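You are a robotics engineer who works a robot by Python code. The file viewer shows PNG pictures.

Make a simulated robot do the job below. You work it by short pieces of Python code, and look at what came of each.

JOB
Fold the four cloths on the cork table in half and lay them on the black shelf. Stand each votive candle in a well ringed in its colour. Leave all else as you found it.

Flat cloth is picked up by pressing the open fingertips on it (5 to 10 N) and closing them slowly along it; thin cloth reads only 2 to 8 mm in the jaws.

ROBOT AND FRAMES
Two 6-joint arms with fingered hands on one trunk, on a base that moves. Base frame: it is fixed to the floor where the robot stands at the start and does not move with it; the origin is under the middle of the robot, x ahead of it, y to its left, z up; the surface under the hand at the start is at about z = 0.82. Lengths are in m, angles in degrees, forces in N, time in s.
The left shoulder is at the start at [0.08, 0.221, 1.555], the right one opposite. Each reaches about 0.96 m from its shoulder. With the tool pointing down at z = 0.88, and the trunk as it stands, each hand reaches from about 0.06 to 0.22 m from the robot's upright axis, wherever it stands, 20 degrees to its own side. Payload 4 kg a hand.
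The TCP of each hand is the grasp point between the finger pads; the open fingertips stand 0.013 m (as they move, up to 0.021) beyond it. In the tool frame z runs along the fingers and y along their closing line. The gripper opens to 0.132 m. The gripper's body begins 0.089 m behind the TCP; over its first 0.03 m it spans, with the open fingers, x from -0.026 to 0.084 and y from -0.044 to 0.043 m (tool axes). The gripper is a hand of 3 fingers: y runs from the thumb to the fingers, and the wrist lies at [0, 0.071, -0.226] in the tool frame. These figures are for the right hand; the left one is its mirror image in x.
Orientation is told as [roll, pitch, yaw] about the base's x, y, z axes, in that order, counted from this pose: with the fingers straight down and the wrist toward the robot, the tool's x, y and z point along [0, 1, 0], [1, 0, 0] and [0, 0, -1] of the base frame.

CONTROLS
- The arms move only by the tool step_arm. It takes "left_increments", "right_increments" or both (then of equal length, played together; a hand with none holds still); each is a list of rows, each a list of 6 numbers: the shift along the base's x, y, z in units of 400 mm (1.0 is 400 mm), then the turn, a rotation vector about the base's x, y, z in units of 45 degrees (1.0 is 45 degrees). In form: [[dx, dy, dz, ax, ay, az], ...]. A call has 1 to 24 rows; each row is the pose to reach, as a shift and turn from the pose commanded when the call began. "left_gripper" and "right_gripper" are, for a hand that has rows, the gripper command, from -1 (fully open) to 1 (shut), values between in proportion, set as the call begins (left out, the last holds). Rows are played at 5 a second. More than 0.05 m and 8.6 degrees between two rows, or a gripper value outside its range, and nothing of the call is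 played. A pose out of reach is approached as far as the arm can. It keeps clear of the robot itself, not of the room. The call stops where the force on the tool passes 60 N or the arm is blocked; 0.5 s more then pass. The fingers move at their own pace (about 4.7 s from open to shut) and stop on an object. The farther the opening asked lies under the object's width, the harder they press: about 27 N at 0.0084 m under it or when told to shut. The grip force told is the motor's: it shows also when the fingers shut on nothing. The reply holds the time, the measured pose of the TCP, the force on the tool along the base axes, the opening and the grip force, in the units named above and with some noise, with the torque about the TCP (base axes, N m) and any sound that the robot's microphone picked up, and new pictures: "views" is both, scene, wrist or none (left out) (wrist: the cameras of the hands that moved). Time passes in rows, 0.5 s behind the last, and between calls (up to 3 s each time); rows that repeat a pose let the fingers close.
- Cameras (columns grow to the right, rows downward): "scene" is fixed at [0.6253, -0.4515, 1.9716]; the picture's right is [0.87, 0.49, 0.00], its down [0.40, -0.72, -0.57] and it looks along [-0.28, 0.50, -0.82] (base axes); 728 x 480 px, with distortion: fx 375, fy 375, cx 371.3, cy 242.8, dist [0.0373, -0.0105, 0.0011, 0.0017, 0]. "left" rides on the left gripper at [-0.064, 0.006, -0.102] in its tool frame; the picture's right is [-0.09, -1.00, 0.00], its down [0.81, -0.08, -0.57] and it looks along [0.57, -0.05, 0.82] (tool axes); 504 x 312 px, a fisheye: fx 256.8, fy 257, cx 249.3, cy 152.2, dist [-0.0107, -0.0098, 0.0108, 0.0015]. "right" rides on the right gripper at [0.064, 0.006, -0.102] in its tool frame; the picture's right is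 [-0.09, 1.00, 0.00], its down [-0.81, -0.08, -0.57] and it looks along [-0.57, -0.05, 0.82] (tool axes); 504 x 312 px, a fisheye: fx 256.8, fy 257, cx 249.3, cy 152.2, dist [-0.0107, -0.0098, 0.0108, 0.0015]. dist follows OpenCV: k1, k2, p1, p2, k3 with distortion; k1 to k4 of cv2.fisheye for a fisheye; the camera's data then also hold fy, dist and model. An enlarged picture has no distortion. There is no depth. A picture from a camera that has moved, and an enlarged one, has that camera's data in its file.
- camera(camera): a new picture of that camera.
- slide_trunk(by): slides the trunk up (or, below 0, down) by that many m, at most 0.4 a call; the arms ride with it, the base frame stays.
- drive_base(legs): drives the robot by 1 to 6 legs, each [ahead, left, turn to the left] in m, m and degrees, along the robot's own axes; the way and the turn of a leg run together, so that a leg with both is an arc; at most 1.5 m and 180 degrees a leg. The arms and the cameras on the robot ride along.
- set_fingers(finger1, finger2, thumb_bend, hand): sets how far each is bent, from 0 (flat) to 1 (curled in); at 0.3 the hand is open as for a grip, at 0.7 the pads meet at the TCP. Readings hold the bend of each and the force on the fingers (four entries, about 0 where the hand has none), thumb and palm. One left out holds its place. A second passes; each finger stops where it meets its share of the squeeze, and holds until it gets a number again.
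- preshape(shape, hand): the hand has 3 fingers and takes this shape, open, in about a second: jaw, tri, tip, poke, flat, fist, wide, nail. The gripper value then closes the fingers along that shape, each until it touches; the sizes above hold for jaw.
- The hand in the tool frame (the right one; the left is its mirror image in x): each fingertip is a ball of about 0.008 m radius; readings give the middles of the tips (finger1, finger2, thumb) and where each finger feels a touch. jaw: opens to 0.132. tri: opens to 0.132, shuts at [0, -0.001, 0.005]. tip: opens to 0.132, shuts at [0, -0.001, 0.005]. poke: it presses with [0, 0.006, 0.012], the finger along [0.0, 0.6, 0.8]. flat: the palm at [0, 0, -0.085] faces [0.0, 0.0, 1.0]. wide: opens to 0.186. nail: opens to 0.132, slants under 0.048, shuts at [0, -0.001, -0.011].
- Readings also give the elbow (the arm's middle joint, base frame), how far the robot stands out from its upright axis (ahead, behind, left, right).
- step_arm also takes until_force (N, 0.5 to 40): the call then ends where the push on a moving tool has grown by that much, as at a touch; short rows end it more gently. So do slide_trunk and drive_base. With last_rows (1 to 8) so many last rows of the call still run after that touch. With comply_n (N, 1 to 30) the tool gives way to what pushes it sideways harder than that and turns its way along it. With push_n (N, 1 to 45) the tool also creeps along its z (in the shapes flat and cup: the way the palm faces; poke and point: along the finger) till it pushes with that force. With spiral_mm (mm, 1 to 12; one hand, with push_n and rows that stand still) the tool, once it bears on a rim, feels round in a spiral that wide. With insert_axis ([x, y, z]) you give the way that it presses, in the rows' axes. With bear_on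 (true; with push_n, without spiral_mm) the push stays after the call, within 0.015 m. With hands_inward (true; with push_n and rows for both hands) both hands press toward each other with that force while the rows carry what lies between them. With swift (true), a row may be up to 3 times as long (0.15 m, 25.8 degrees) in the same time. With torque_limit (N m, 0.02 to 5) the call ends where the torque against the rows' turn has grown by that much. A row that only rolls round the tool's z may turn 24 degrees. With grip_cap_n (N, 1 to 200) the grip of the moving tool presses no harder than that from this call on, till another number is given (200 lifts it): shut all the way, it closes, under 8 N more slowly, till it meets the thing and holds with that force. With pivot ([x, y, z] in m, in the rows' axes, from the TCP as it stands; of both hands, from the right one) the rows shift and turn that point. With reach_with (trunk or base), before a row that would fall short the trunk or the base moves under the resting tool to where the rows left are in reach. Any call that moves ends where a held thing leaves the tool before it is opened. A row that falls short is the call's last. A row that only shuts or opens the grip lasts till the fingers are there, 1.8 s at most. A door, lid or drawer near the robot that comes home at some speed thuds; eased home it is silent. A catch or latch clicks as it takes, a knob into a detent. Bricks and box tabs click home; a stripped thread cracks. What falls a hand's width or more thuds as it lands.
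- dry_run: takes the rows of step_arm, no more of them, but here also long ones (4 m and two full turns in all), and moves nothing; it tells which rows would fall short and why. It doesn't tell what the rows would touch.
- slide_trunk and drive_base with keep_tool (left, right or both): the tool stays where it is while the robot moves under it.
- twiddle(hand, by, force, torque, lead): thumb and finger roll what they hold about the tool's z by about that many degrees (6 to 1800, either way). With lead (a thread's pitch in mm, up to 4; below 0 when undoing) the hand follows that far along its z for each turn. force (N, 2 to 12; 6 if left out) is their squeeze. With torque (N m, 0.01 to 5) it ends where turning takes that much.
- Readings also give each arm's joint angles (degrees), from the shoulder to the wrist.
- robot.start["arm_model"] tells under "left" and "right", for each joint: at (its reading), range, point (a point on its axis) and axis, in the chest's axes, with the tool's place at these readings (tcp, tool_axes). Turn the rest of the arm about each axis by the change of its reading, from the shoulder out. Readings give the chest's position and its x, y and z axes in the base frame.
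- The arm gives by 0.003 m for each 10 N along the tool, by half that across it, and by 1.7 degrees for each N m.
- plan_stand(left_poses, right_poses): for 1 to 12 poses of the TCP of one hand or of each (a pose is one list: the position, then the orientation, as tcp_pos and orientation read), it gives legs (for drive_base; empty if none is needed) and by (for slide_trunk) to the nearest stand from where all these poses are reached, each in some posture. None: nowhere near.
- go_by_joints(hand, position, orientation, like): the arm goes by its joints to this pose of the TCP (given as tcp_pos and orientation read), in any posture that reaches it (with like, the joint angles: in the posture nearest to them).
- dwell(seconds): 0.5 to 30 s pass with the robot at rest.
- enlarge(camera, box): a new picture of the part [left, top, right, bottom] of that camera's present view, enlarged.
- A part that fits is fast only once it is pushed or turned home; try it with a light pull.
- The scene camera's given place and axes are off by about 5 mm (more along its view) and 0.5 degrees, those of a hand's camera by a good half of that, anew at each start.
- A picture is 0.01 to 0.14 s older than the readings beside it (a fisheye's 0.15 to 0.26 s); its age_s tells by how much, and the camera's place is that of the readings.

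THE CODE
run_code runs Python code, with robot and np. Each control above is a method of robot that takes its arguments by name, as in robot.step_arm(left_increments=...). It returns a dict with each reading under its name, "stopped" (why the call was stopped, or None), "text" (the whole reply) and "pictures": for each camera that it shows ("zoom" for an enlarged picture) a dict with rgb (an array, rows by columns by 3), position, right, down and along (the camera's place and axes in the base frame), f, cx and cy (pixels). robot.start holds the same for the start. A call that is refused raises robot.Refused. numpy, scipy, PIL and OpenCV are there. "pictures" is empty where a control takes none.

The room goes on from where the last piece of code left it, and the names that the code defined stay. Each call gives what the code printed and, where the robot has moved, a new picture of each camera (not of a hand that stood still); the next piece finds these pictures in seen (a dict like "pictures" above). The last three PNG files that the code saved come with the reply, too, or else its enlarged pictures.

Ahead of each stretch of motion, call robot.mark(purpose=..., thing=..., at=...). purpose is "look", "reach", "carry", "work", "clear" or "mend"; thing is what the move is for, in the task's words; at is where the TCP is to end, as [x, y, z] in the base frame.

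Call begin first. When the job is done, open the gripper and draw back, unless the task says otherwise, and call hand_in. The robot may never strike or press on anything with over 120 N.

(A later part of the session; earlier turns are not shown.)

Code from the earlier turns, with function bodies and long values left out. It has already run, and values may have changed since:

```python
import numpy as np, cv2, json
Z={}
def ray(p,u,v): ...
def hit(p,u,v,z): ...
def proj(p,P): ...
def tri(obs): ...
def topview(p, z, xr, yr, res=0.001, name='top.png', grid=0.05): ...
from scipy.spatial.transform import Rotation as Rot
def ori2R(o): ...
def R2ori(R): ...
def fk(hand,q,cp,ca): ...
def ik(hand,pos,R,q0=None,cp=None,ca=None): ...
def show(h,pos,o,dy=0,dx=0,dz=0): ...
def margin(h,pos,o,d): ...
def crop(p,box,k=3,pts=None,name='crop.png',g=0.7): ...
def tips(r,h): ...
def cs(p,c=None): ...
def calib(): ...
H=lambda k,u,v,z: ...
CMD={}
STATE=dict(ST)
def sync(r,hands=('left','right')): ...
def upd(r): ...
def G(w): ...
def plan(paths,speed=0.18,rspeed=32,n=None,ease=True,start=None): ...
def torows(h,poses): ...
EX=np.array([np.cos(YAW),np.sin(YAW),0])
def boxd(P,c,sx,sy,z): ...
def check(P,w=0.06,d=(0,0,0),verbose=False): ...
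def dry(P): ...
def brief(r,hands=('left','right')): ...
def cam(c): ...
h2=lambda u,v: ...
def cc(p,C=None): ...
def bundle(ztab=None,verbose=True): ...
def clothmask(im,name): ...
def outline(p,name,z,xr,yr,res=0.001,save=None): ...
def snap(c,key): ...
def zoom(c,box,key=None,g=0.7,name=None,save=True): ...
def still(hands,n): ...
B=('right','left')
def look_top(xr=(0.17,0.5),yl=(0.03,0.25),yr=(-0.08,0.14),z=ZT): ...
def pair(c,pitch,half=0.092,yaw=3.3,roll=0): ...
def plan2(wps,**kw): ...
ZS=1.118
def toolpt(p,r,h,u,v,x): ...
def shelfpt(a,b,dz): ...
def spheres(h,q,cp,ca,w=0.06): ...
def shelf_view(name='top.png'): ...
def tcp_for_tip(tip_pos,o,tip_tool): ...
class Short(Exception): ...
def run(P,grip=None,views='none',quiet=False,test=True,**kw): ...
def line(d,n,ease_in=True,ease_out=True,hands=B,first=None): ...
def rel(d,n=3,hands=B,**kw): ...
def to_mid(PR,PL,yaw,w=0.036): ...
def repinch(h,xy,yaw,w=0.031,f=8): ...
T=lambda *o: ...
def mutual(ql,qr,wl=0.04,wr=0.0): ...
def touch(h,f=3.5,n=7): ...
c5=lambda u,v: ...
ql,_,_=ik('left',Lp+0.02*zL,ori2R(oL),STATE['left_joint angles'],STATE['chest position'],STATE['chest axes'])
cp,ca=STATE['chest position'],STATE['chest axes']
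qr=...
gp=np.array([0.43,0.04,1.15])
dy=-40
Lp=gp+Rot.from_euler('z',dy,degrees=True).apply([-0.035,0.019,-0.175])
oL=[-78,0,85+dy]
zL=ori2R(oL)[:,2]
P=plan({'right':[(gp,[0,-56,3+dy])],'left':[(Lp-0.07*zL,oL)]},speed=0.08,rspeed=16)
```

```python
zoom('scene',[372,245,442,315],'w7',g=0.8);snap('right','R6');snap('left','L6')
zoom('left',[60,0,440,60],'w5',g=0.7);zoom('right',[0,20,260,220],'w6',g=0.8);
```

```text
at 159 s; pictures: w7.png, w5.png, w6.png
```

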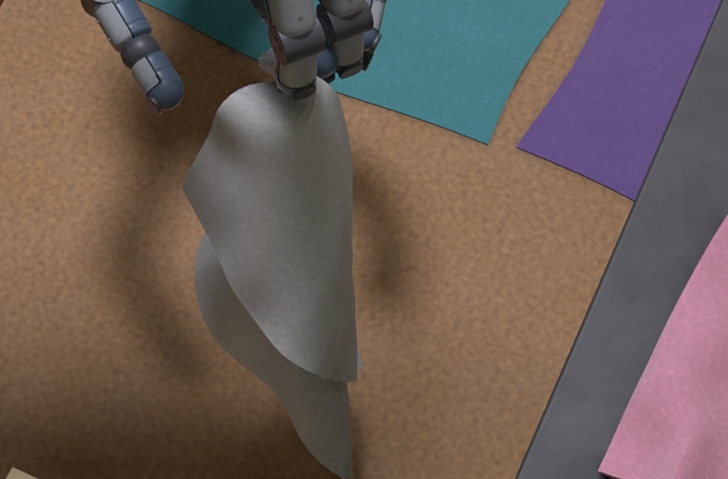

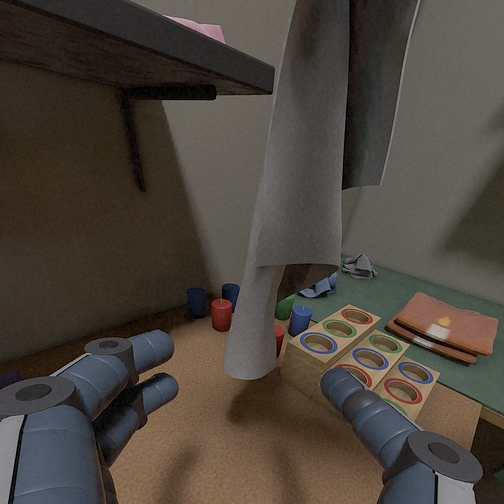

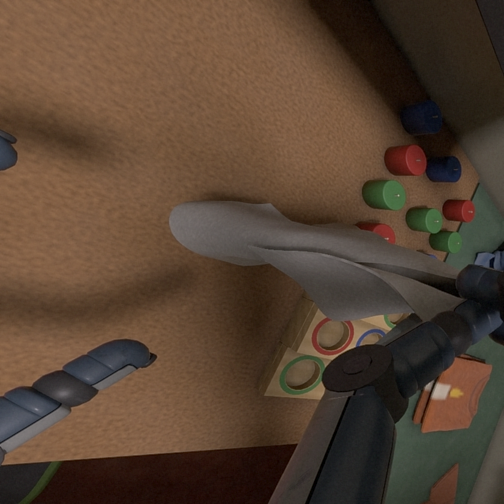

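```python
A,e=T(('w5',248,380),('w6',169,220));print('apex',A,e,proj(cc(Z['w7']),A))
C_,e=T(('w5',257,265),('w6',248,247));print('flap corner',C_,e)
Rl=ori2R(STATE['left_orientation']);tl_=np.array(STATE['left_tcp_pos'])
print('apex in tool',Rl.T@(A-tl_),'corner in tool',Rl.T@(C_-tl_),'grip in tool',Rl.T@(np.array(STATE['right_tcp_pos'])-tl_))
for u,v in((224,372),(276,370),(245,290),(279,290)):
    o_,d_=ray(cc(Z['w5']),u,v);o_=Rl.T@(o_-tl_);d_=Rl.T@d_; z_=(Rl.T@(A-tl_))[2]+0.017; print(o_+d_*(z_-o_[2])/d_[2])
```

```text
apex [0.41   0.0878 0.9369] [0.0062742977294940674, 0.006274297729494028] [[299.0547 212.4433]]
flap corner [0.4154 0.0774 1.021 ] [0.0007354909725679143, 0.0007354909725677409]
apex in tool [0.0379 0.0039 0.0642] corner in tool [-0.0466  0.0009  0.0574] grip in tool [-0.1794 -0.0163  0.0648]
[0.0412 0.0191 0.0812]
[ 0.0345 -0.0269  0.0812]
[-0.0281  0.0062  0.0812]
[-0.0306 -0.0183  0.0812]
at 159 s; pictures: none, as the robot has not moved
```

```python
sync(STATE,['left'])
p0,R_=CMD['left']; tgt=p0+R_@np.array([0.006,-0.004,0.078])
robot.mark(purpose='mend',thing='white cloth',at=tgt.round(3).tolist())
r=run(plan({'left':[(tgt,R_)]},speed=0.06),grip=G(0.066))
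zoom('left',[100,0,420,200],'w5',g=0.7);zoom('right',[0,20,200,180],'w6',g=0.8);
```

```text
t 161.3 stopped None
  left [0.4192, 0.0687, 0.9652] [-77.8, -0.4, 45.7] F [-1.9, 0.4, -2.8] w 0.0656 gf 0.1 ff [0.0, 0.0, 0.1, 0.0, 0.0, 0.0] | cmd [0.4188 0.0679 0.9651]
at 161 s; pictures: scene, left, w5.png, w6.png
```

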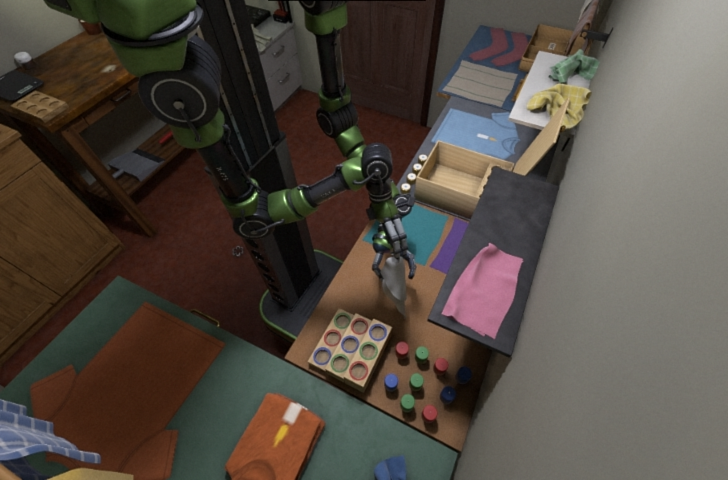

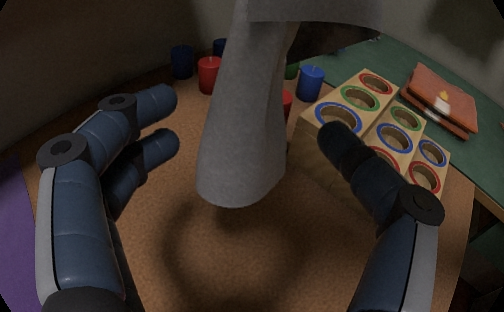

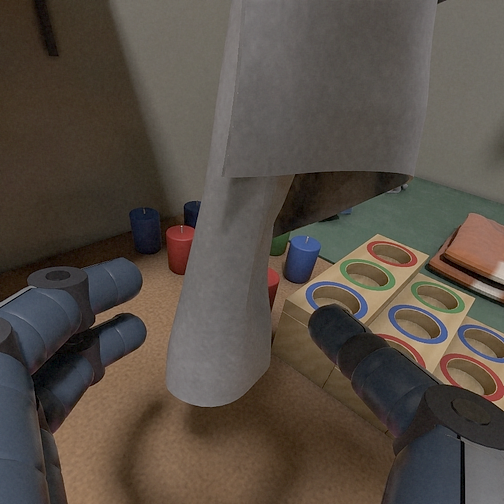

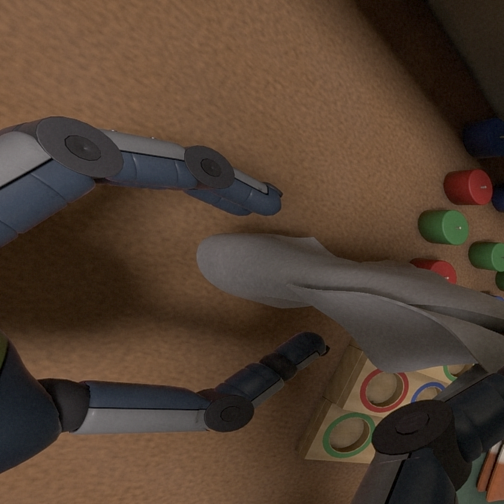

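```python
Rl=ori2R(STATE['left_orientation']);tl_=np.array(STATE['left_tcp_pos'])
A,e=T(('w5',205,406),('w6',197,256));print('apex',A,e,Rl.T@(A-tl_))
C_,e=T(('w5',222,178),('w6',293,284));print('flap corner',C_,e,Rl.T@(C_-tl_))
pts=[tl_+Rl@np.array([x,0,z]) for x in(0,0.03) for z in(0.005,-0.015,-0.035)]+list(tips(STATE,'left'))
crop(Z['w6'],(120,130,400,400),3,proj(cc(Z['w6']),pts),'w6.png');print(proj(cc(Z['w6']),pts));print(proj(cc(Z['w5']),pts))
```

```text
apex [0.4129 0.0877 0.9312] [0.003902173173281317, 0.003902173173281326] [ 0.037   0.0089 -0.0102]
flap corner [0.4187 0.0762 1.0196] [3.2407108627355324e-05, 3.2407108627335354e-05] [-0.0519  0.0054 -0.017 ]
[[279.7414 277.6966]
 [239.0405 285.6494]
 [190.0158 295.2288]
 [249.228  274.146 ]
 [208.0788 281.3523]
 [159.0188 289.9439]
 [256.5245 196.7284]
 [230.3876 200.8327]
 [307.8113 344.4357]]
[[225.1362 318.1786]
 [224.4191 347.3738]
 [223.4306 387.6215]
 [219.0942 373.8085]
 [217.6559 406.41  ]
 [215.7633 449.3074]
 [117.157  282.1252]
 [127.7517 336.0818]
 [327.6102 328.5617]]
at 161 s; pictures: w6.png
```

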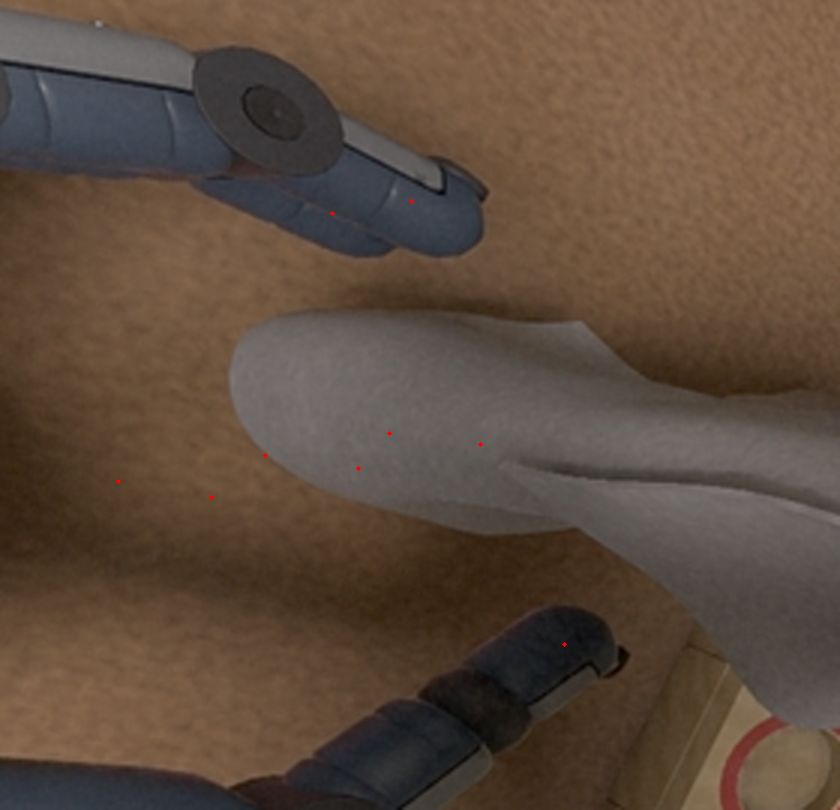

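```python
p0,R_=CMD['left']; tgt=p0+R_@np.array([0,0.003,0.001])
r=run({'left':[(tgt,R_)]*14},grip=1); print(r['left_fingertips'],r['right_fingertips'],r['right_opening'])
zoom('left',[100,0,420,220],'w5',g=0.7);zoom('right',[0,20,200,180],'w6',g=0.8);
```

```text
t 164.7 stopped None
  left [0.4216, 0.0701, 0.9647] [-77.8, -0.4, 45.7] F [-1.4, 0.5, -2.2] w 0.0 gf 27.0 ff [0.0, 0.0, 0.0, 0.0, 0.0, 0.0] | cmd [0.4216 0.0694 0.9649]
[[-0.0117, 0.0048, 0.0061], [0.0128, 0.0053, 0.0056], [-0.0002, -0.005, 0.0048]] [[0.0124, -0.003, 0.0041], [-0.0123, 0.0071, 0.0031], [-0.0004, 0.0012, 0.0018]] 0.0
at 165 s; pictures: scene, left, w5.png, w6.png
```

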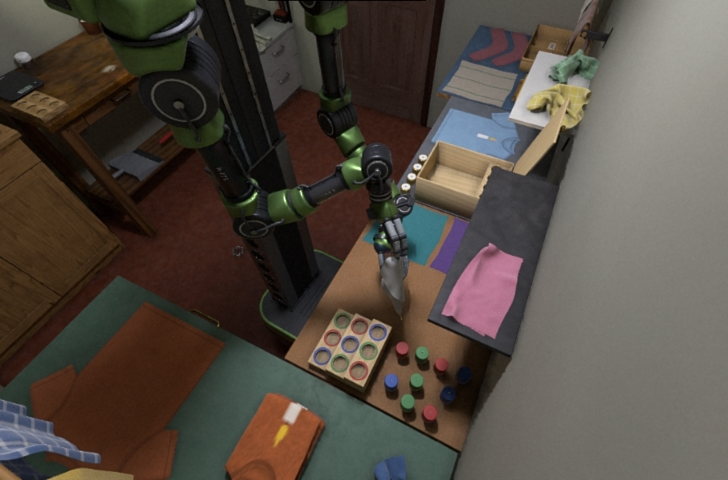

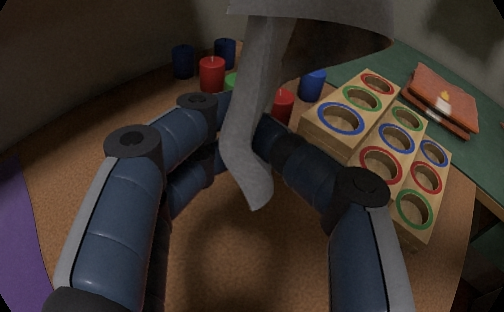

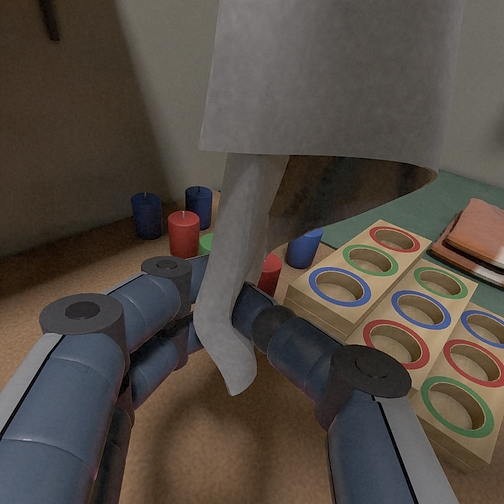

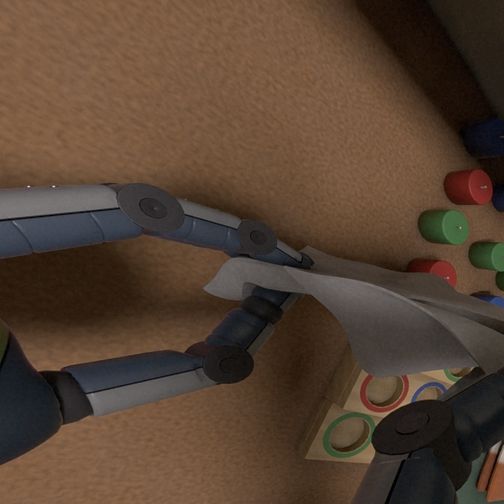

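```python
from scipy.spatial.transform import Slerp
sync(STATE)
fin=pair([0.42,0.088,1.14],-52,0.0905)
pr0,Rr0=CMD['right'];pl0,Rl0=CMD['left']
v0=pl0-pr0; v1=fin['left'][0]-fin['right'][0]
sr=Slerp([0,1],Rot.from_matrix([Rr0,ori2R(fin['right'][1])]));sl=Slerp([0,1],Rot.from_matrix([Rl0,ori2R(fin['left'][1])]))
wp={'right':[],'left':[]}
for s in(0.2,0.4,0.6,0.8,1.0):
    pr=pr0+(fin['right'][0]-pr0)*s; v=v0*(1-s)+v1*s; v=v/np.linalg.norm(v)*(0.181 if s>0.3 else 0.183)
    wp['right'].append((pr,sr(s).as_matrix())); wp['left'].append((pr+v,sl(s).as_matrix()))
P=plan(wp,speed=0.09,rspeed=24); check(P,0.0); dry(P)
ql,qr=STATE['left_joint angles'],STATE['right_joint angles']
for i in range(0,len(P['left']),3):
    ql,_,_=ik('left',*P['left'][i],ql,cp,ca);qr,_,_=ik('right',*P['right'][i],qr,cp,ca);print(mutual(ql,qr,0,0),ql.round(0))
```

```text
right 20 rows; err 0.0000 0.0 wristmargin 3.5 {'shelf': (0.112, 0.0, 'fing'), 'box': (0.42, 0.0, 'cam'), 'wall': (0.31, 0.0, 'fing')} q end [ -18.  -17.    0.  132.   -4. -104.   13.]
left 20 rows; err 0.0000 0.0 wristmargin 9.6 {'shelf': (0.112, 10.0, 'fing'), 'box': (0.164, 2.0, 'wrist'), 'wall': (0.309, 0.0, 'fing')} q end [ -37.   -9.    0.  125.   -8. -105.   38.]
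every row is in reach
left fingertips at the last pose, as now bent (base frame): [[0.424, 0.167, 1.14], [0.422, 0.191, 1.14], [0.416, 0.178, 1.133]]
right fingertips at the last pose, as now bent (base frame): [[0.426, 0.009, 1.136], [0.434, -0.015, 1.143], [0.428, -0.003, 1.14]]
(0.067, 'cam', 'thumb') [-20.  -5.   0.  65.  93. -63. -21.]
(0.065, 'cam', 'thumb') [-18. -10.   0.  79.  75. -60.  -7.]
(0.07, 'cam', 'thumb') [-17. -14.   0.  93.  55. -63.   7.]
(0.049, 'cam', 'cam') [-18. -17.   0. 106.  37. -70.  18.]
(0.028, 'cam', 'cam') [-22. -17.   0. 116.  21. -80.  28.]
(0.014, 'cam', 'cam') [-29. -14.   0. 123.   6. -92.  35.]
(0.006, 'cam', 'cam') [ -36.  -10.    0.  125.   -6. -104.   38.]
at 166 s; pictures: scene
```

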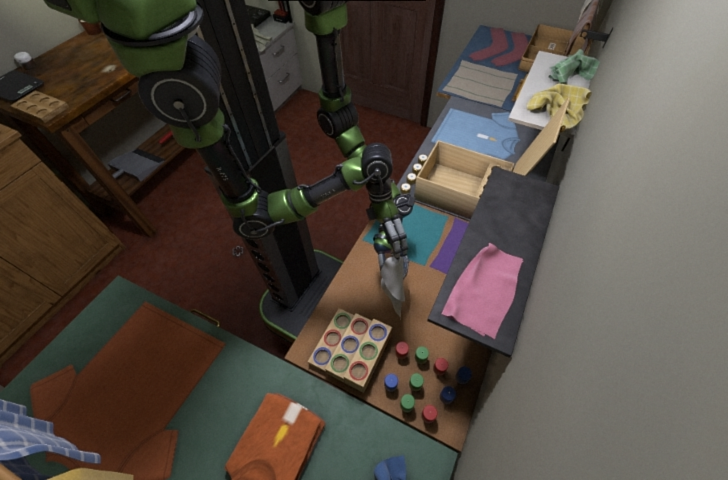

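```python
robot.mark(purpose='mend',thing='white cloth',at=[0.42,0.088,1.14])
r=run(P); print(r['left_fingertips'],r['right_fingertips'])
zoom('scene',[365,195,465,315],'w7',g=0.9);zoom('left',[130,0,504,200],'w5',g=0.8);zoom('right',[0,0,330,220],'w6',g=0.8);
```

```text
t 171.4 stopped None
  right [0.4251, -0.003, 1.1402] [0.1, -52.1, 2.7] F [-2.3, -0.6, -0.4] w 0.0 gf 26.7 ff [0.1, 0.0, 0.1, 0.0, 0.0, 0.1] | cmd [ 0.4252 -0.0023  1.14  ]
  left [0.4153, 0.1779, 1.1403] [-0.6, -52.0, 3.7] F [-0.1, 0.7, -1.0] w 0.0 gf 27.1 ff [0.1, 0.1, 0.0, 0.1, 0.0, 0.0] | cmd [0.4148 0.1783 1.14  ]
[[-0.0116, 0.0036, 0.0067], [0.0128, 0.0053, 0.0056], [-0.0001, -0.0044, 0.0043]] [[0.0124, -0.003, 0.0041], [-0.0122, 0.008, 0.0041], [-0.0004, 0.0012, 0.0018]]
at 171 s; pictures: scene, right, left, w7.png, w5.png, w6.png
```

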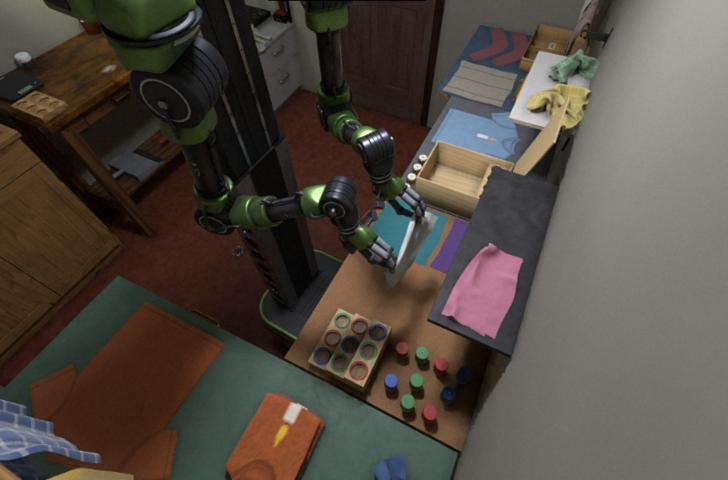

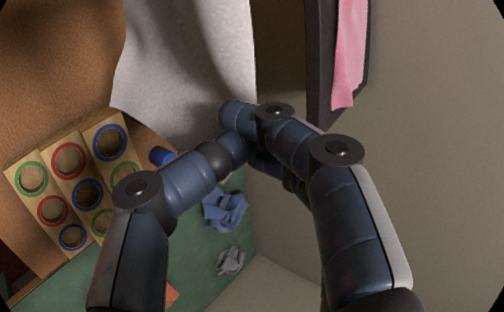

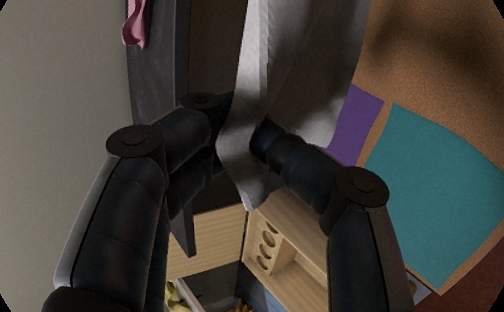

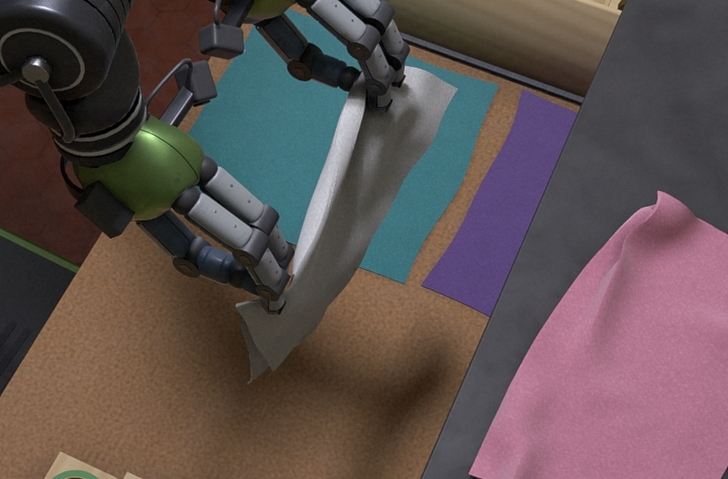

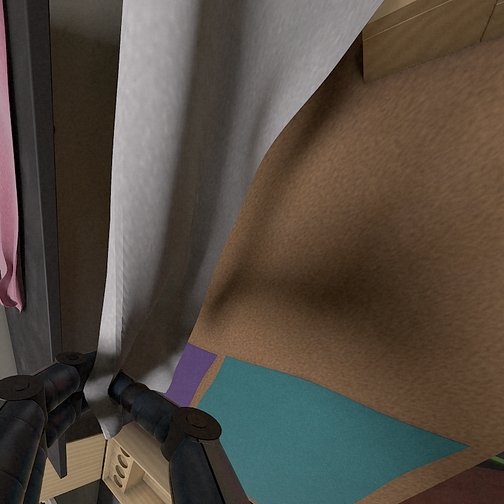

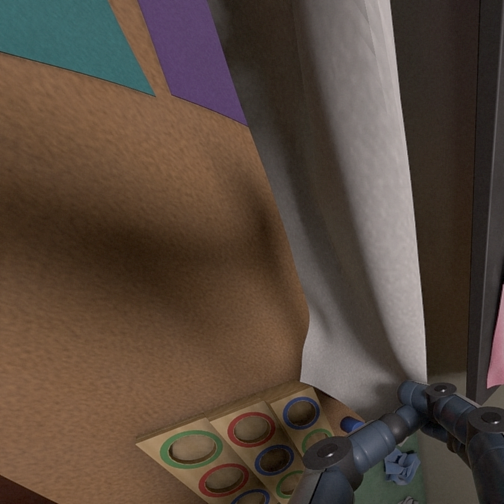

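```python
def spair(a,b,dz,pitch,half,dl=0.0,dr=0.0):
    w=pair(shelfpt(a,b,dz),pitch,half); return {'right':(w['right'][0]+dr*EX,w['right'][1]),'left':(w['left'][0]+dl*EX,w['left'][1])}
b=0.153;hf=0.0905
robot.mark(purpose='carry',thing='white cloth',at=shelfpt(0.045,b,0.03).round(3).tolist())
P=plan2([pair([0.475,0.082,1.28],-67,hf),spair(0.04,b,0.172,-65,hf),spair(0.148,b,0.145,-57,hf)],speed=0.11)
st={h:P[h][-1] for h in B}
P2=plan2([spair(0.136,b,0.11,-53,hf,0.003),spair(0.09,b,0.06,-48,hf,0.010),spair(0.04,b,0.03,-45,hf,0.017)],speed=0.065,start=st)
check(P,0);check(P2,0.0)
r=run(P)
p=zoom('scene',[400,190,560,370],'z1',g=1)
r=run(P2)
p=zoom('scene',[435,230,535,345],'z3',g=1)
topview(cc(p),ZS+0.01,(0.53,0.8),(-0.1,0.25),0.0004,'top.png',0.02);
```

```text
right 20 rows; err 0.0000 0.0 wristmargin 5.5 {'shelf': (0.108, 19.0, 'thumb'), 'box': (0.491, 0.0, 'cam'), 'wall': (0.039, 19.0, 'fing')} q end [  -8.   28.    0.   96.   -2. -107.    4.]
left 20 rows; err 0.0000 0.0 wristmargin 4.5 {'shelf': (0.108, 19.0, 'thumb'), 'box': (0.293, 10.0, 'elbow'), 'wall': (0.039, 19.0, 'fing')} q end [ -20.   32.    0.   89.   -6. -105.   21.]
right 15 rows; err 0.0000 0.0 wristmargin 3.3 {'shelf': (0.008, 14.0, 'thumb'), 'box': (0.513, 13.0, 'cam'), 'wall': (0.04, 0.0, 'fing')} q end [  -9.   14.    0.  103.   -1. -112.    5.]
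left 15 rows; err 0.0000 0.0 wristmargin 7.2 {'shelf': (0.005, 14.0, 'thumb'), 'box': (0.294, 14.0, 'elbow'), 'wall': (0.04, 0.0, 'fing')} q end [ -23.   20.    0.   93.   -2. -108.   25.]
t 176.3 stopped None
  right [0.7085, -0.0061, 1.263] [0.0, -57.0, 2.9] F [-2.6, -1.3, -0.2] w 0.0 gf 26.7 ff [0.0, 0.0, 0.1, 0.1, 0.0, 0.1] | cmd [ 0.7082 -0.0061  1.263 ]
  left [0.6991, 0.175, 1.262] [-0.1, -57.0, 3.5] F [-1.1, 0.8, -1.0] w 0.0 gf 27.2 ff [0.0, 0.0, 0.0, 0.0, 0.1, 0.0] | cmd [0.6977 0.1746 1.263 ]
t 180.7 stopped None
  right [0.6007, -0.0134, 1.148] [0.3, -44.8, 2.8] F [-1.5, -1.3, 0.2] w 0.0 gf 27.2 ff [0.0, 0.0, 0.0, 0.0, 0.0, 0.0] | cmd [ 0.6003 -0.0123  1.148 ]
  left [0.6076, 0.1697, 1.1478] [0.1, -44.8, 3.5] F [0.0, 0.5, -0.3] w 0.0 gf 26.4 ff [0.0, 0.1, 0.0, 0.0, 0.0, 0.1] | cmd [0.6069 0.1694 1.148 ]
at 181 s; pictures: scene, right, left, z1.png, z3.png, top.png
```

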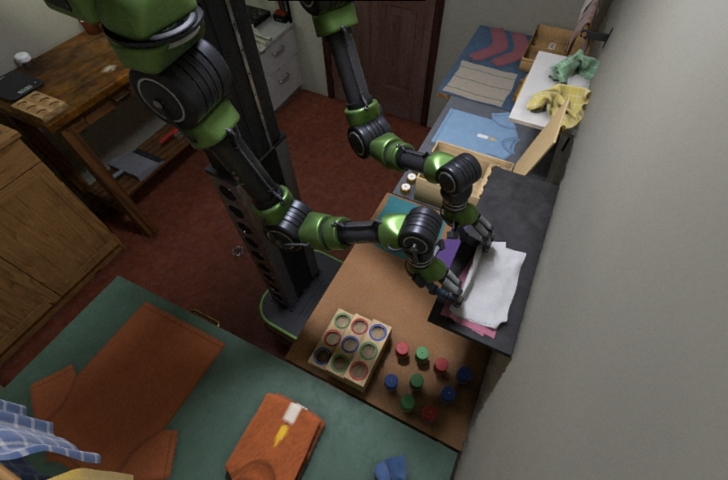

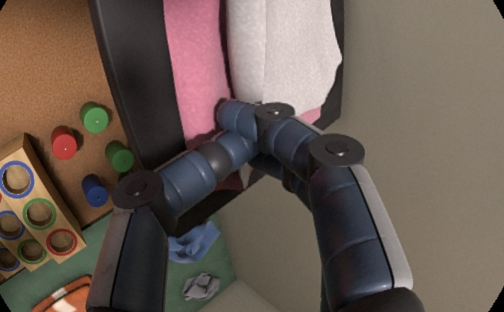

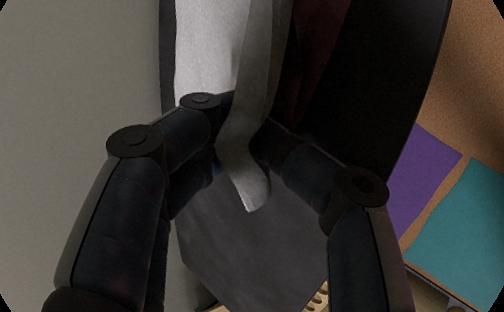

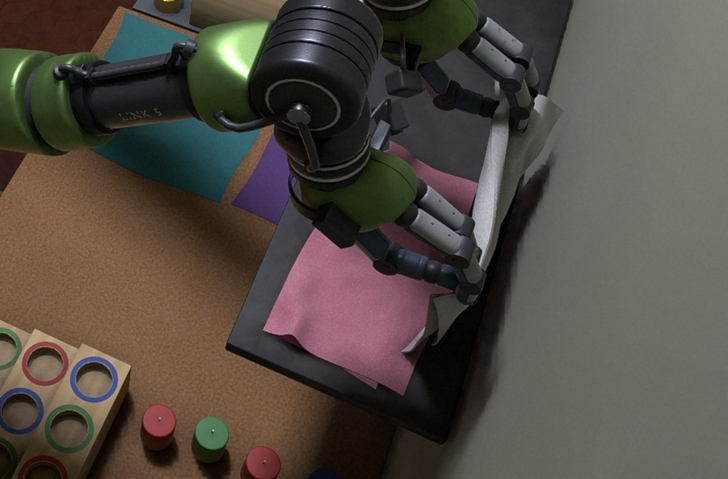

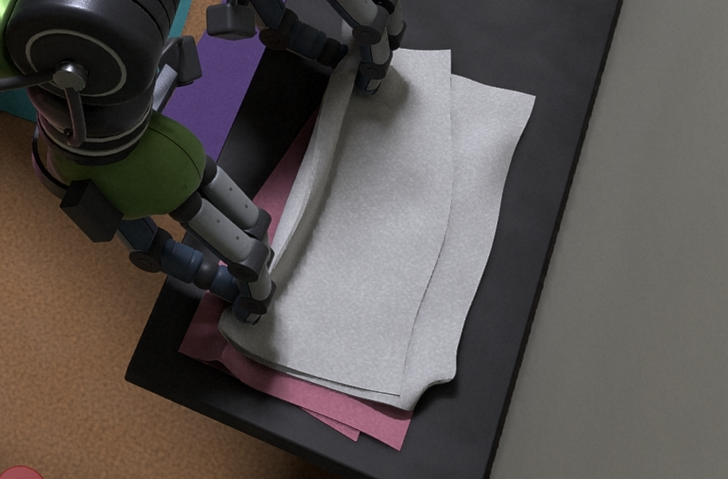

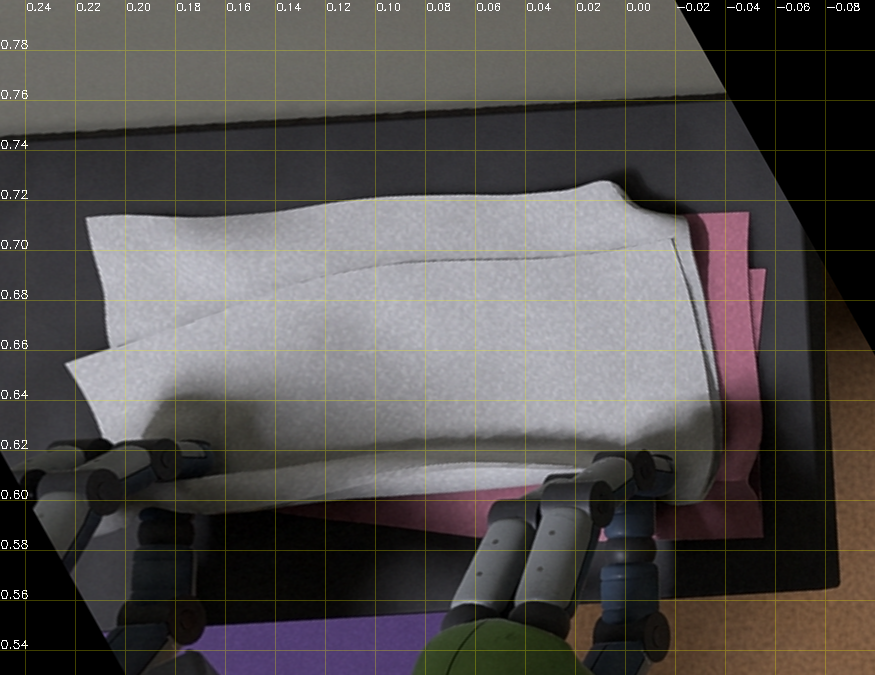

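```python
robot.mark(purpose='clear',thing='white cloth',at=shelfpt(0.0,b,0.06).round(3).tolist())
P=plan2([spair(0.04,b,0.036,-46,hf,0.017),spair(0.03,b,0.042,-46.5,hf,0.015),spair(-0.005,b,0.055,-48,hf,0.005)],n=10,ease=False,speed=0.02)
r=run(P,grip=G(0.03))
def shelf_look(box=(435,225,540,345),yr=(-0.1,0.27),dz=0.006):
    p=zoom('scene',box,'z3',g=1); topview(cc(p),ZS+dz,(0.52,0.79),yr,0.0004,'top.png',0.02)
shelf_look(); zoom('left',[100,0,330,190],'z2',g=0.7);
```

```text
t 183.2 stopped None
  right [0.5562, -0.0159, 1.1728] [0.2, -48.3, 2.8] F [-1.9, -1.4, -0.2] w 0.0309 gf 0.1 ff [0.1, 0.0, 0.0, 0.1, 0.0, 0.0] | cmd [ 0.5554 -0.0149  1.173 ]
  left [0.5502, 0.1668, 1.1734] [-0.2, -47.5, 3.5] F [-0.7, 0.0, -0.9] w 0.0309 gf 0.1 ff [0.0, 0.0, 0.1, 0.0, 0.0, 0.0] | cmd [0.55   0.1661 1.173 ]
at 183 s; pictures: scene, right, left, z3.png, top.png, z2.png
```

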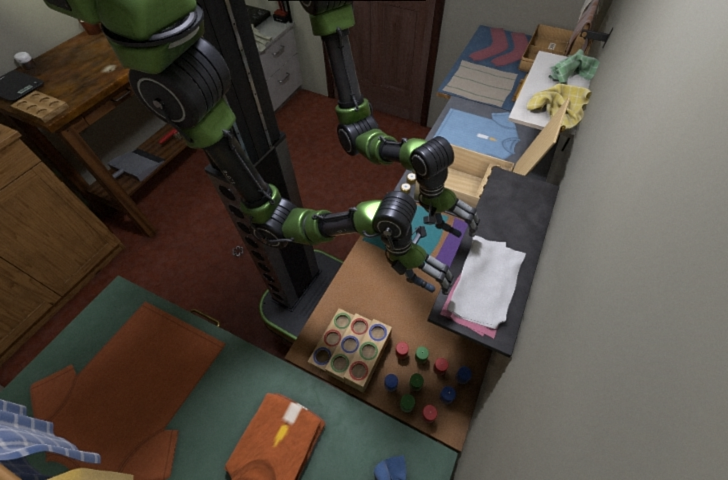

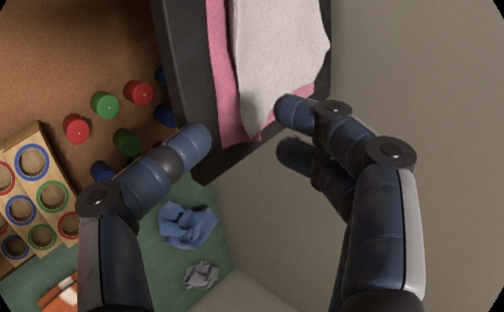

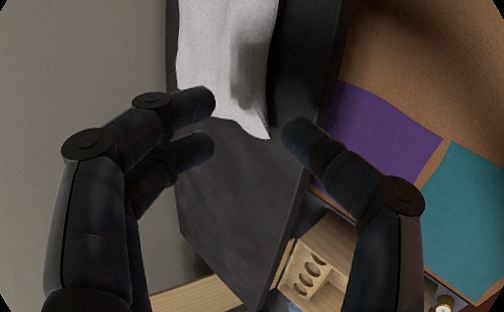

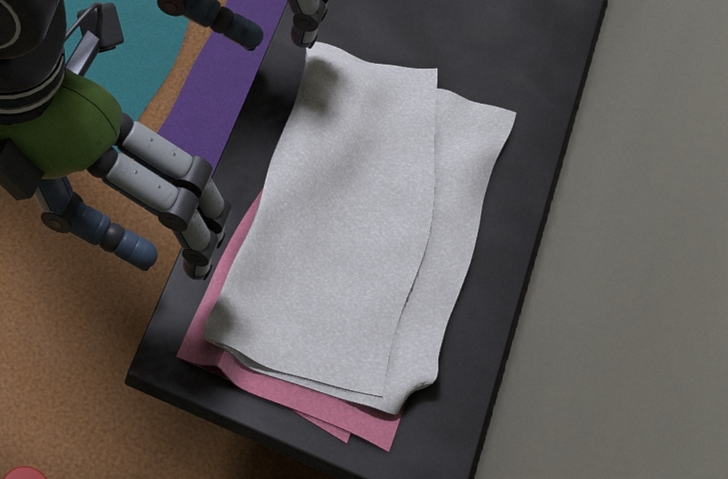

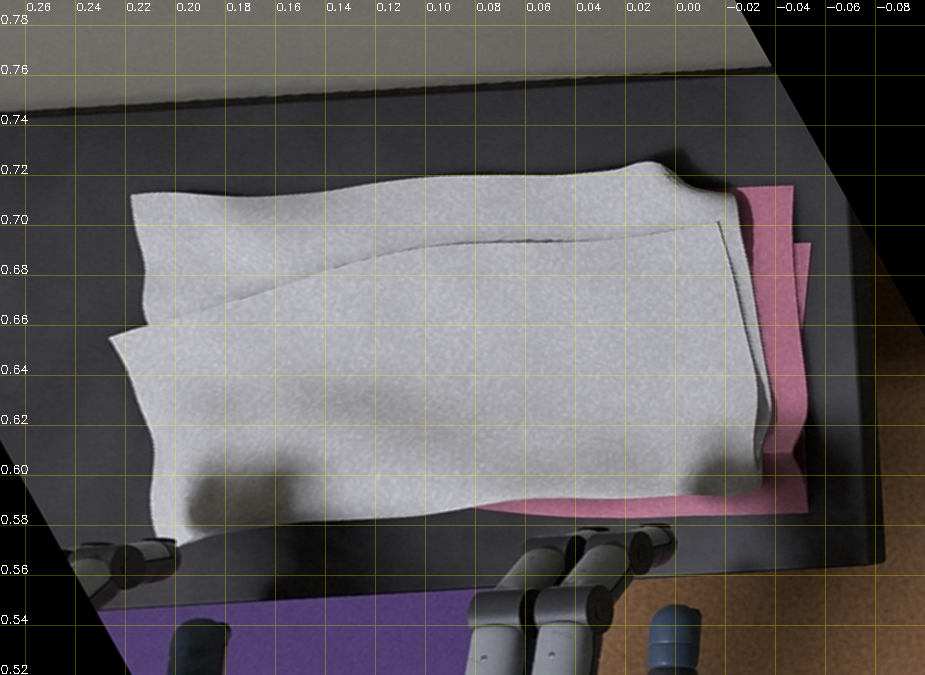

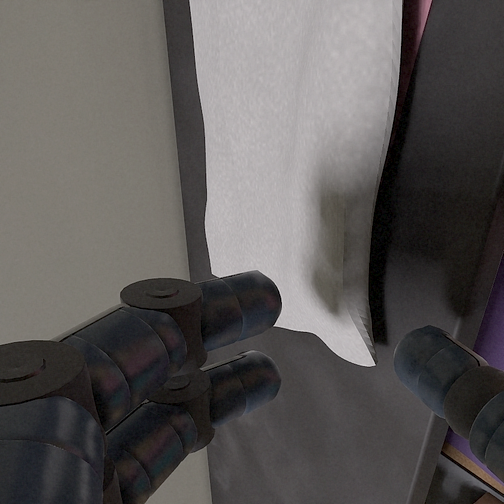

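```python
th=np.array([0,-0.029,0.004])
o=[12,-40,-55]
t0=np.array([0.651,0.222,1.1303])
robot.mark(purpose='mend',thing='white cloth',at=tcp_for_tip(t0+[0.05,0.006,0],o,th).round(3).tolist())
P=plan({'left':[(tcp_for_tip([0.575,0.235,1.172],[4,-48,-20],th),[4,-48,-20]),(tcp_for_tip(t0+[-0.004,0.012,0.026],o,th),o)]},speed=0.1,rspeed=28)
check(P,0.04);dry(P); check({'left':[(tcp_for_tip(t0+[0.052,0.006,0],o,th),ori2R(o))]},0.04)
```

```text
left 12 rows; err 0.0000 0.0 wristmargin 0.9 {'shelf': (0.027, 0.0, 'thumb'), 'box': (0.273, 4.0, 'elbow'), 'wall': (0.062, 11.0, 'fing')} q end [  -9.   29.    0.   85.   -6. -108.  -41.]
left hand would fall short: row 3, 4, 5 (row 3: joint 5 at its end (1 is at the shoulder); short by 0.012 m and 2.0 degrees; another posture of the arm reaches the last pose; with reach_with the robot looks for a place from which the rows are in reach)
left fingertips at the last pose, as now bent (base frame): [[0.662, 0.193, 1.187], [0.68, 0.209, 1.191], [0.65, 0.231, 1.159]]
left 1 rows; err 0.0000 0.0 wristmargin 17.8 {'shelf': (0.003, 0.0, 'thumb'), 'box': (0.315, 0.0, 'thumb'), 'wall': (0.007, 0.0, 'fing')} q end [ -9.  37.   0.  66.  -6. -97. -40.]
at 183 s; pictures: scene
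```

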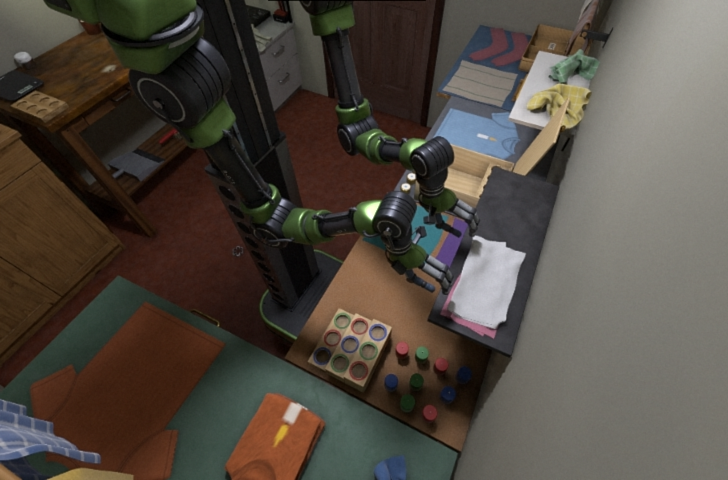

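```python
o=[14,-40,-64]
P=plan({'left':[(tcp_for_tip([0.575,0.235,1.168],[4,-52,-22],th),[4,-52,-22]),(tcp_for_tip(t0+[-0.002,0.014,0.024],o,th),o)]},speed=0.1,rspeed=28)
check(P,0.04); check({'left':[(tcp_for_tip(t0+[0.052,0.006,0],o,th),ori2R(o))]},0.04)
r=run(P,grip=G(0.04))
zoom('left',[200,0,400,190],'w3',g=0.8);zoom('scene',[470,222,540,277],'w7',g=0.9);print(tips(r,'left')[2])
```

```text
left 13 rows; err 0.0000 0.0 wristmargin 3.4 {'shelf': (0.026, 0.0, 'thumb'), 'box': (0.269, 6.0, 'elbow'), 'wall': (0.065, 12.0, 'fing')} q end [  -8.   29.    0.   84.   -6. -105.  -49.]
left 1 rows; err 0.0000 0.0 wristmargin 20.0 {'shelf': (0.003, 0.0, 'thumb'), 'box': (0.313, 0.0, 'thumb'), 'wall': (0.012, 0.0, 'fing')} q end [ -8.  37.   0.  66.  -6. -95. -48.]
t 186.3 stopped None
  left [0.6573, 0.2182, 1.1757] [13.6, -40.2, -63.8] F [-0.6, -0.4, -1.2] w 0.0403 gf 0.0 ff [0.1, 0.1, 0.1, 0.0, 0.0, 0.0] | cmd [0.6568 0.2179 1.1759]
[0.6495 0.2367 1.154 ]
at 186 s; pictures: scene, left, w3.png, w7.png
```

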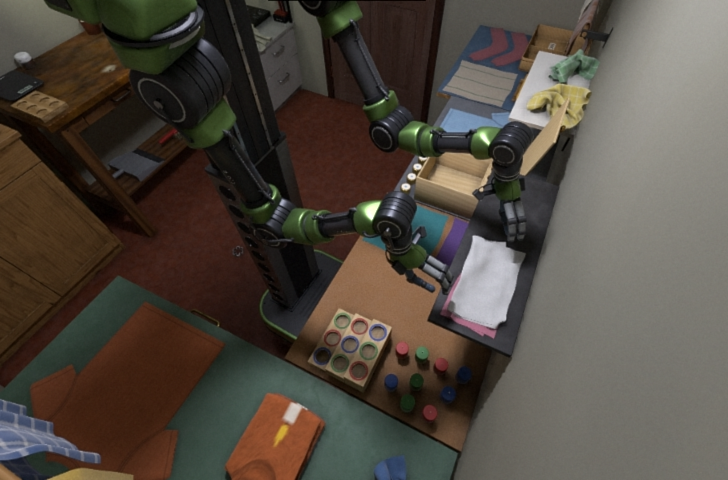

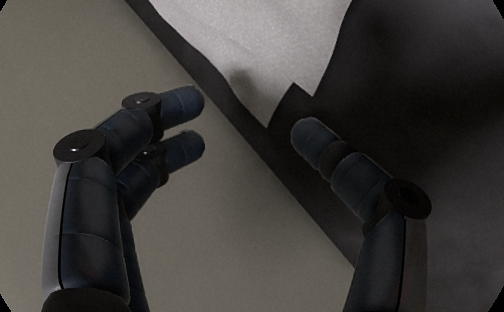

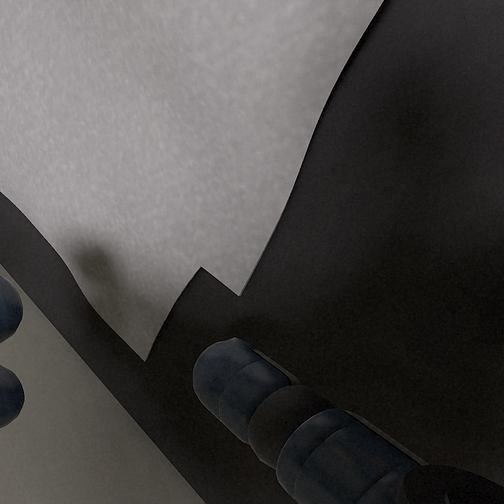

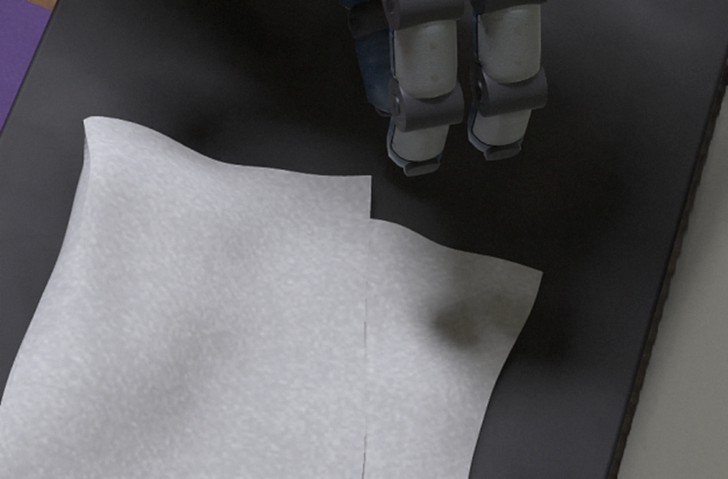

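```python
print('top corner',T(('w3',240,295),('w7',371,176)));print('notch',T(('w3',202,267),('w7',371,218)));print('bottom corner',T(('w3',146,361),('w7',543,271)))
print('thumb check',proj(cc(Z['w3']),tips(STATE,'left')[2]))
```

```text
top corner (array([0.6548, 0.2235, 1.1261]), [0.0010906857676780861, 0.00109068576767812])
notch (array([0.66  , 0.21  , 1.1244]), [0.0007913170643764197, 0.0007913170643762158])
bottom corner (array([0.7121, 0.2194, 1.1203]), [0.0012414275504900234, 0.0012414275504899761])
thumb check [[226.0571 377.2898]]
at 186 s; pictures: none, as the robot has not moved
```

```python
t0=np.array([0.6535,0.221,1.1295])
tt=np.array(STATE['left_fingertips'][2]); print(tt)
r=run(plan({'left':[(tcp_for_tip(t0+[0,0.002,0.013],o,th),o),(tcp_for_tip(t0+[0,0,0.005],o,th),o)]},n=5))
r=touch('left')
p0,R_=CMD['left']; p1=p0+[0,0,-0.001]
P={'left':[(p1,R_)]+[(p1+np.array([0.025,0.007,0])*(i+1)/6,R_) for i in range(6)]}
r=run(P); print(tips(r,'left')[2])
shelf_look(); zoom('left',[200,0,400,190],'w3',g=0.8)
```

```text
[ 0.0003 -0.0293  0.0038]
t 187.7 stopped None
  left [0.6624, 0.203, 1.1558] [13.7, -40.2, -63.7] F [-0.2, 0.3, -1.5] w 0.0403 gf 0.0 ff [0.0, 0.0, 0.0, 0.0, 0.0, 0.0] | cmd [0.6613 0.2029 1.1561]
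t 189.3 stopped stopped in row 6 (left hand): the force on the tool changed by as much as was asked; the commanded pose now lies on the row's line, as far along as the tool got
  left [0.6617, 0.2029, 1.1516] [13.7, -40.1, -63.7] F [0.1, -0.3, 1.1] w 0.0394 gf 0.1 ff [0.0, 0.1, 0.1, 0.0, 0.0, 0.0] | cmd [0.6617 0.2029 1.1516]
 thumb [0.6546 0.2198 1.1298]
t 191.3 stopped None
  left [0.6861, 0.2097, 1.1521] [13.7, -40.0, -63.8] F [-2.0, -1.0, 4.5] w 0.0391 gf 0.0 ff [0.1, 0.0, 0.0, 0.0, 0.0, 0.0] | cmd [0.6867 0.2099 1.1506]
[0.6785 0.2279 1.1308]
at 191 s; pictures: scene, left, z3.png, top.png, w3.png
```

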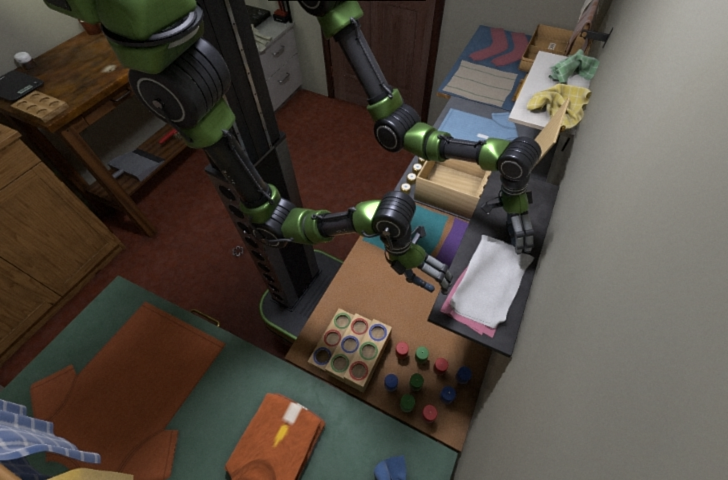

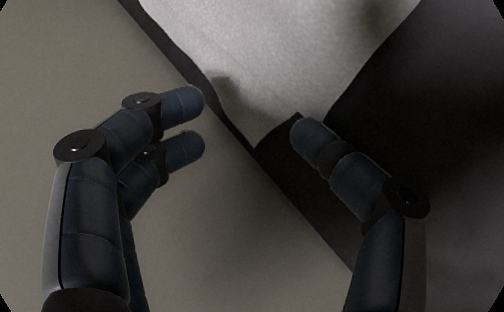

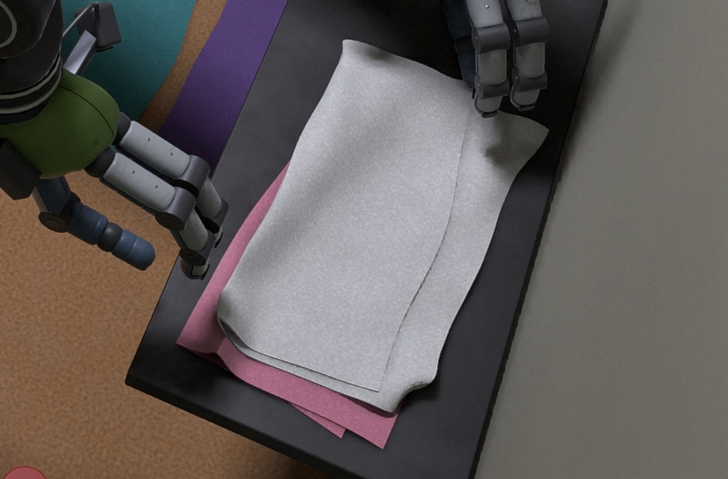

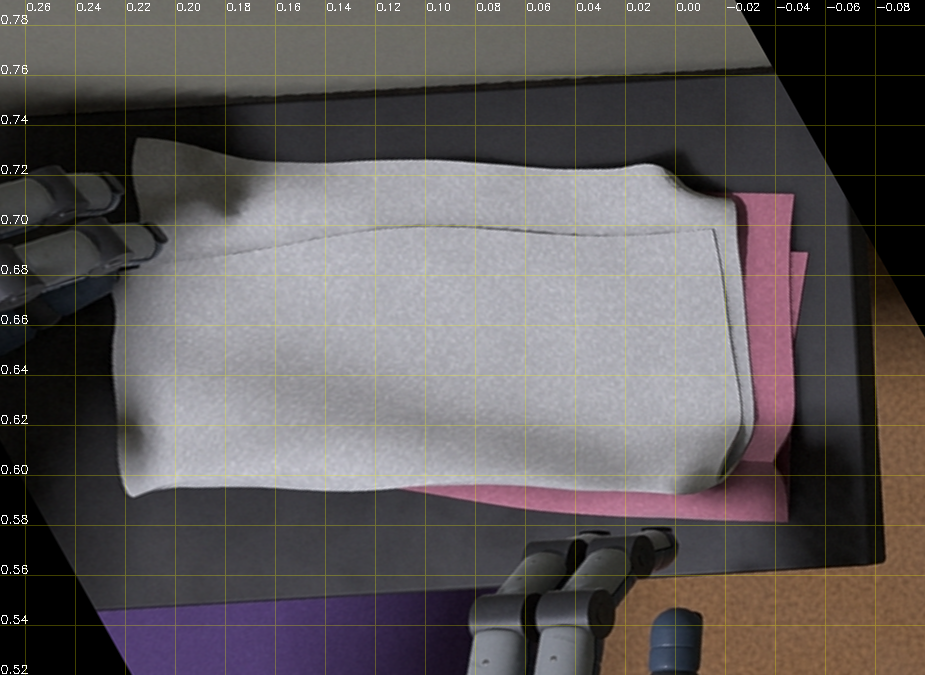

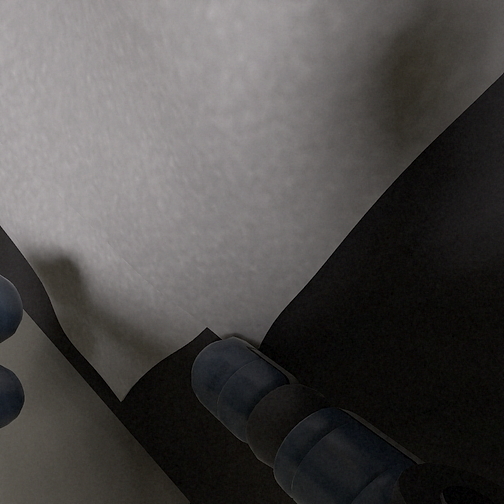

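```python
p0,R_=CMD['left']
r=run({'left':[(p0+np.array([-0.027,0.0,0])*(i+1)/6,R_) for i in range(6)]}); print(tips(r,'left')[2])
shelf_look(); zoom('left',[150,0,450,190],'w3',g=0.8)
oR=[0,-28,35]; thR=np.array([0,-0.0105,0.004])
tA=np.array([0.700,0.135,1.131])
qr,e,_=ik('right',tcp_for_tip(tA,oR,thR),ori2R(oR),STATE['right_joint angles'],cp,ca)
ql,e2,_=ik('left',CMD['left'][0]+[0.045,0.003,0],R_,STATE['left_joint angles'],cp,ca)
print(qr.round(0),e,mutual(STATE['left_joint angles'],qr,0.04,0.004),mutual(ql,qr,0.04,0.004))
```

```text
t 193.1 stopped None
  left [0.66, 0.2101, 1.152] [14.1, -40.0, -64.0] F [1.6, 0.0, 4.6] w 0.0411 gf 0.0 ff [0.0, 0.0, 0.0, 0.0, 0.1, 0.0] | cmd [0.6597 0.2099 1.1506]
[0.6524 0.2284 1.1307]
[ -17.   48.    0.   49.   -4. -108.  -19.] 9.50544134680107e-09 (-0.015, 'fing', 'cam') (0.005, 'wrist', 'wrist')
at 193 s; pictures: scene, left, z3.png, top.png, w3.png
```

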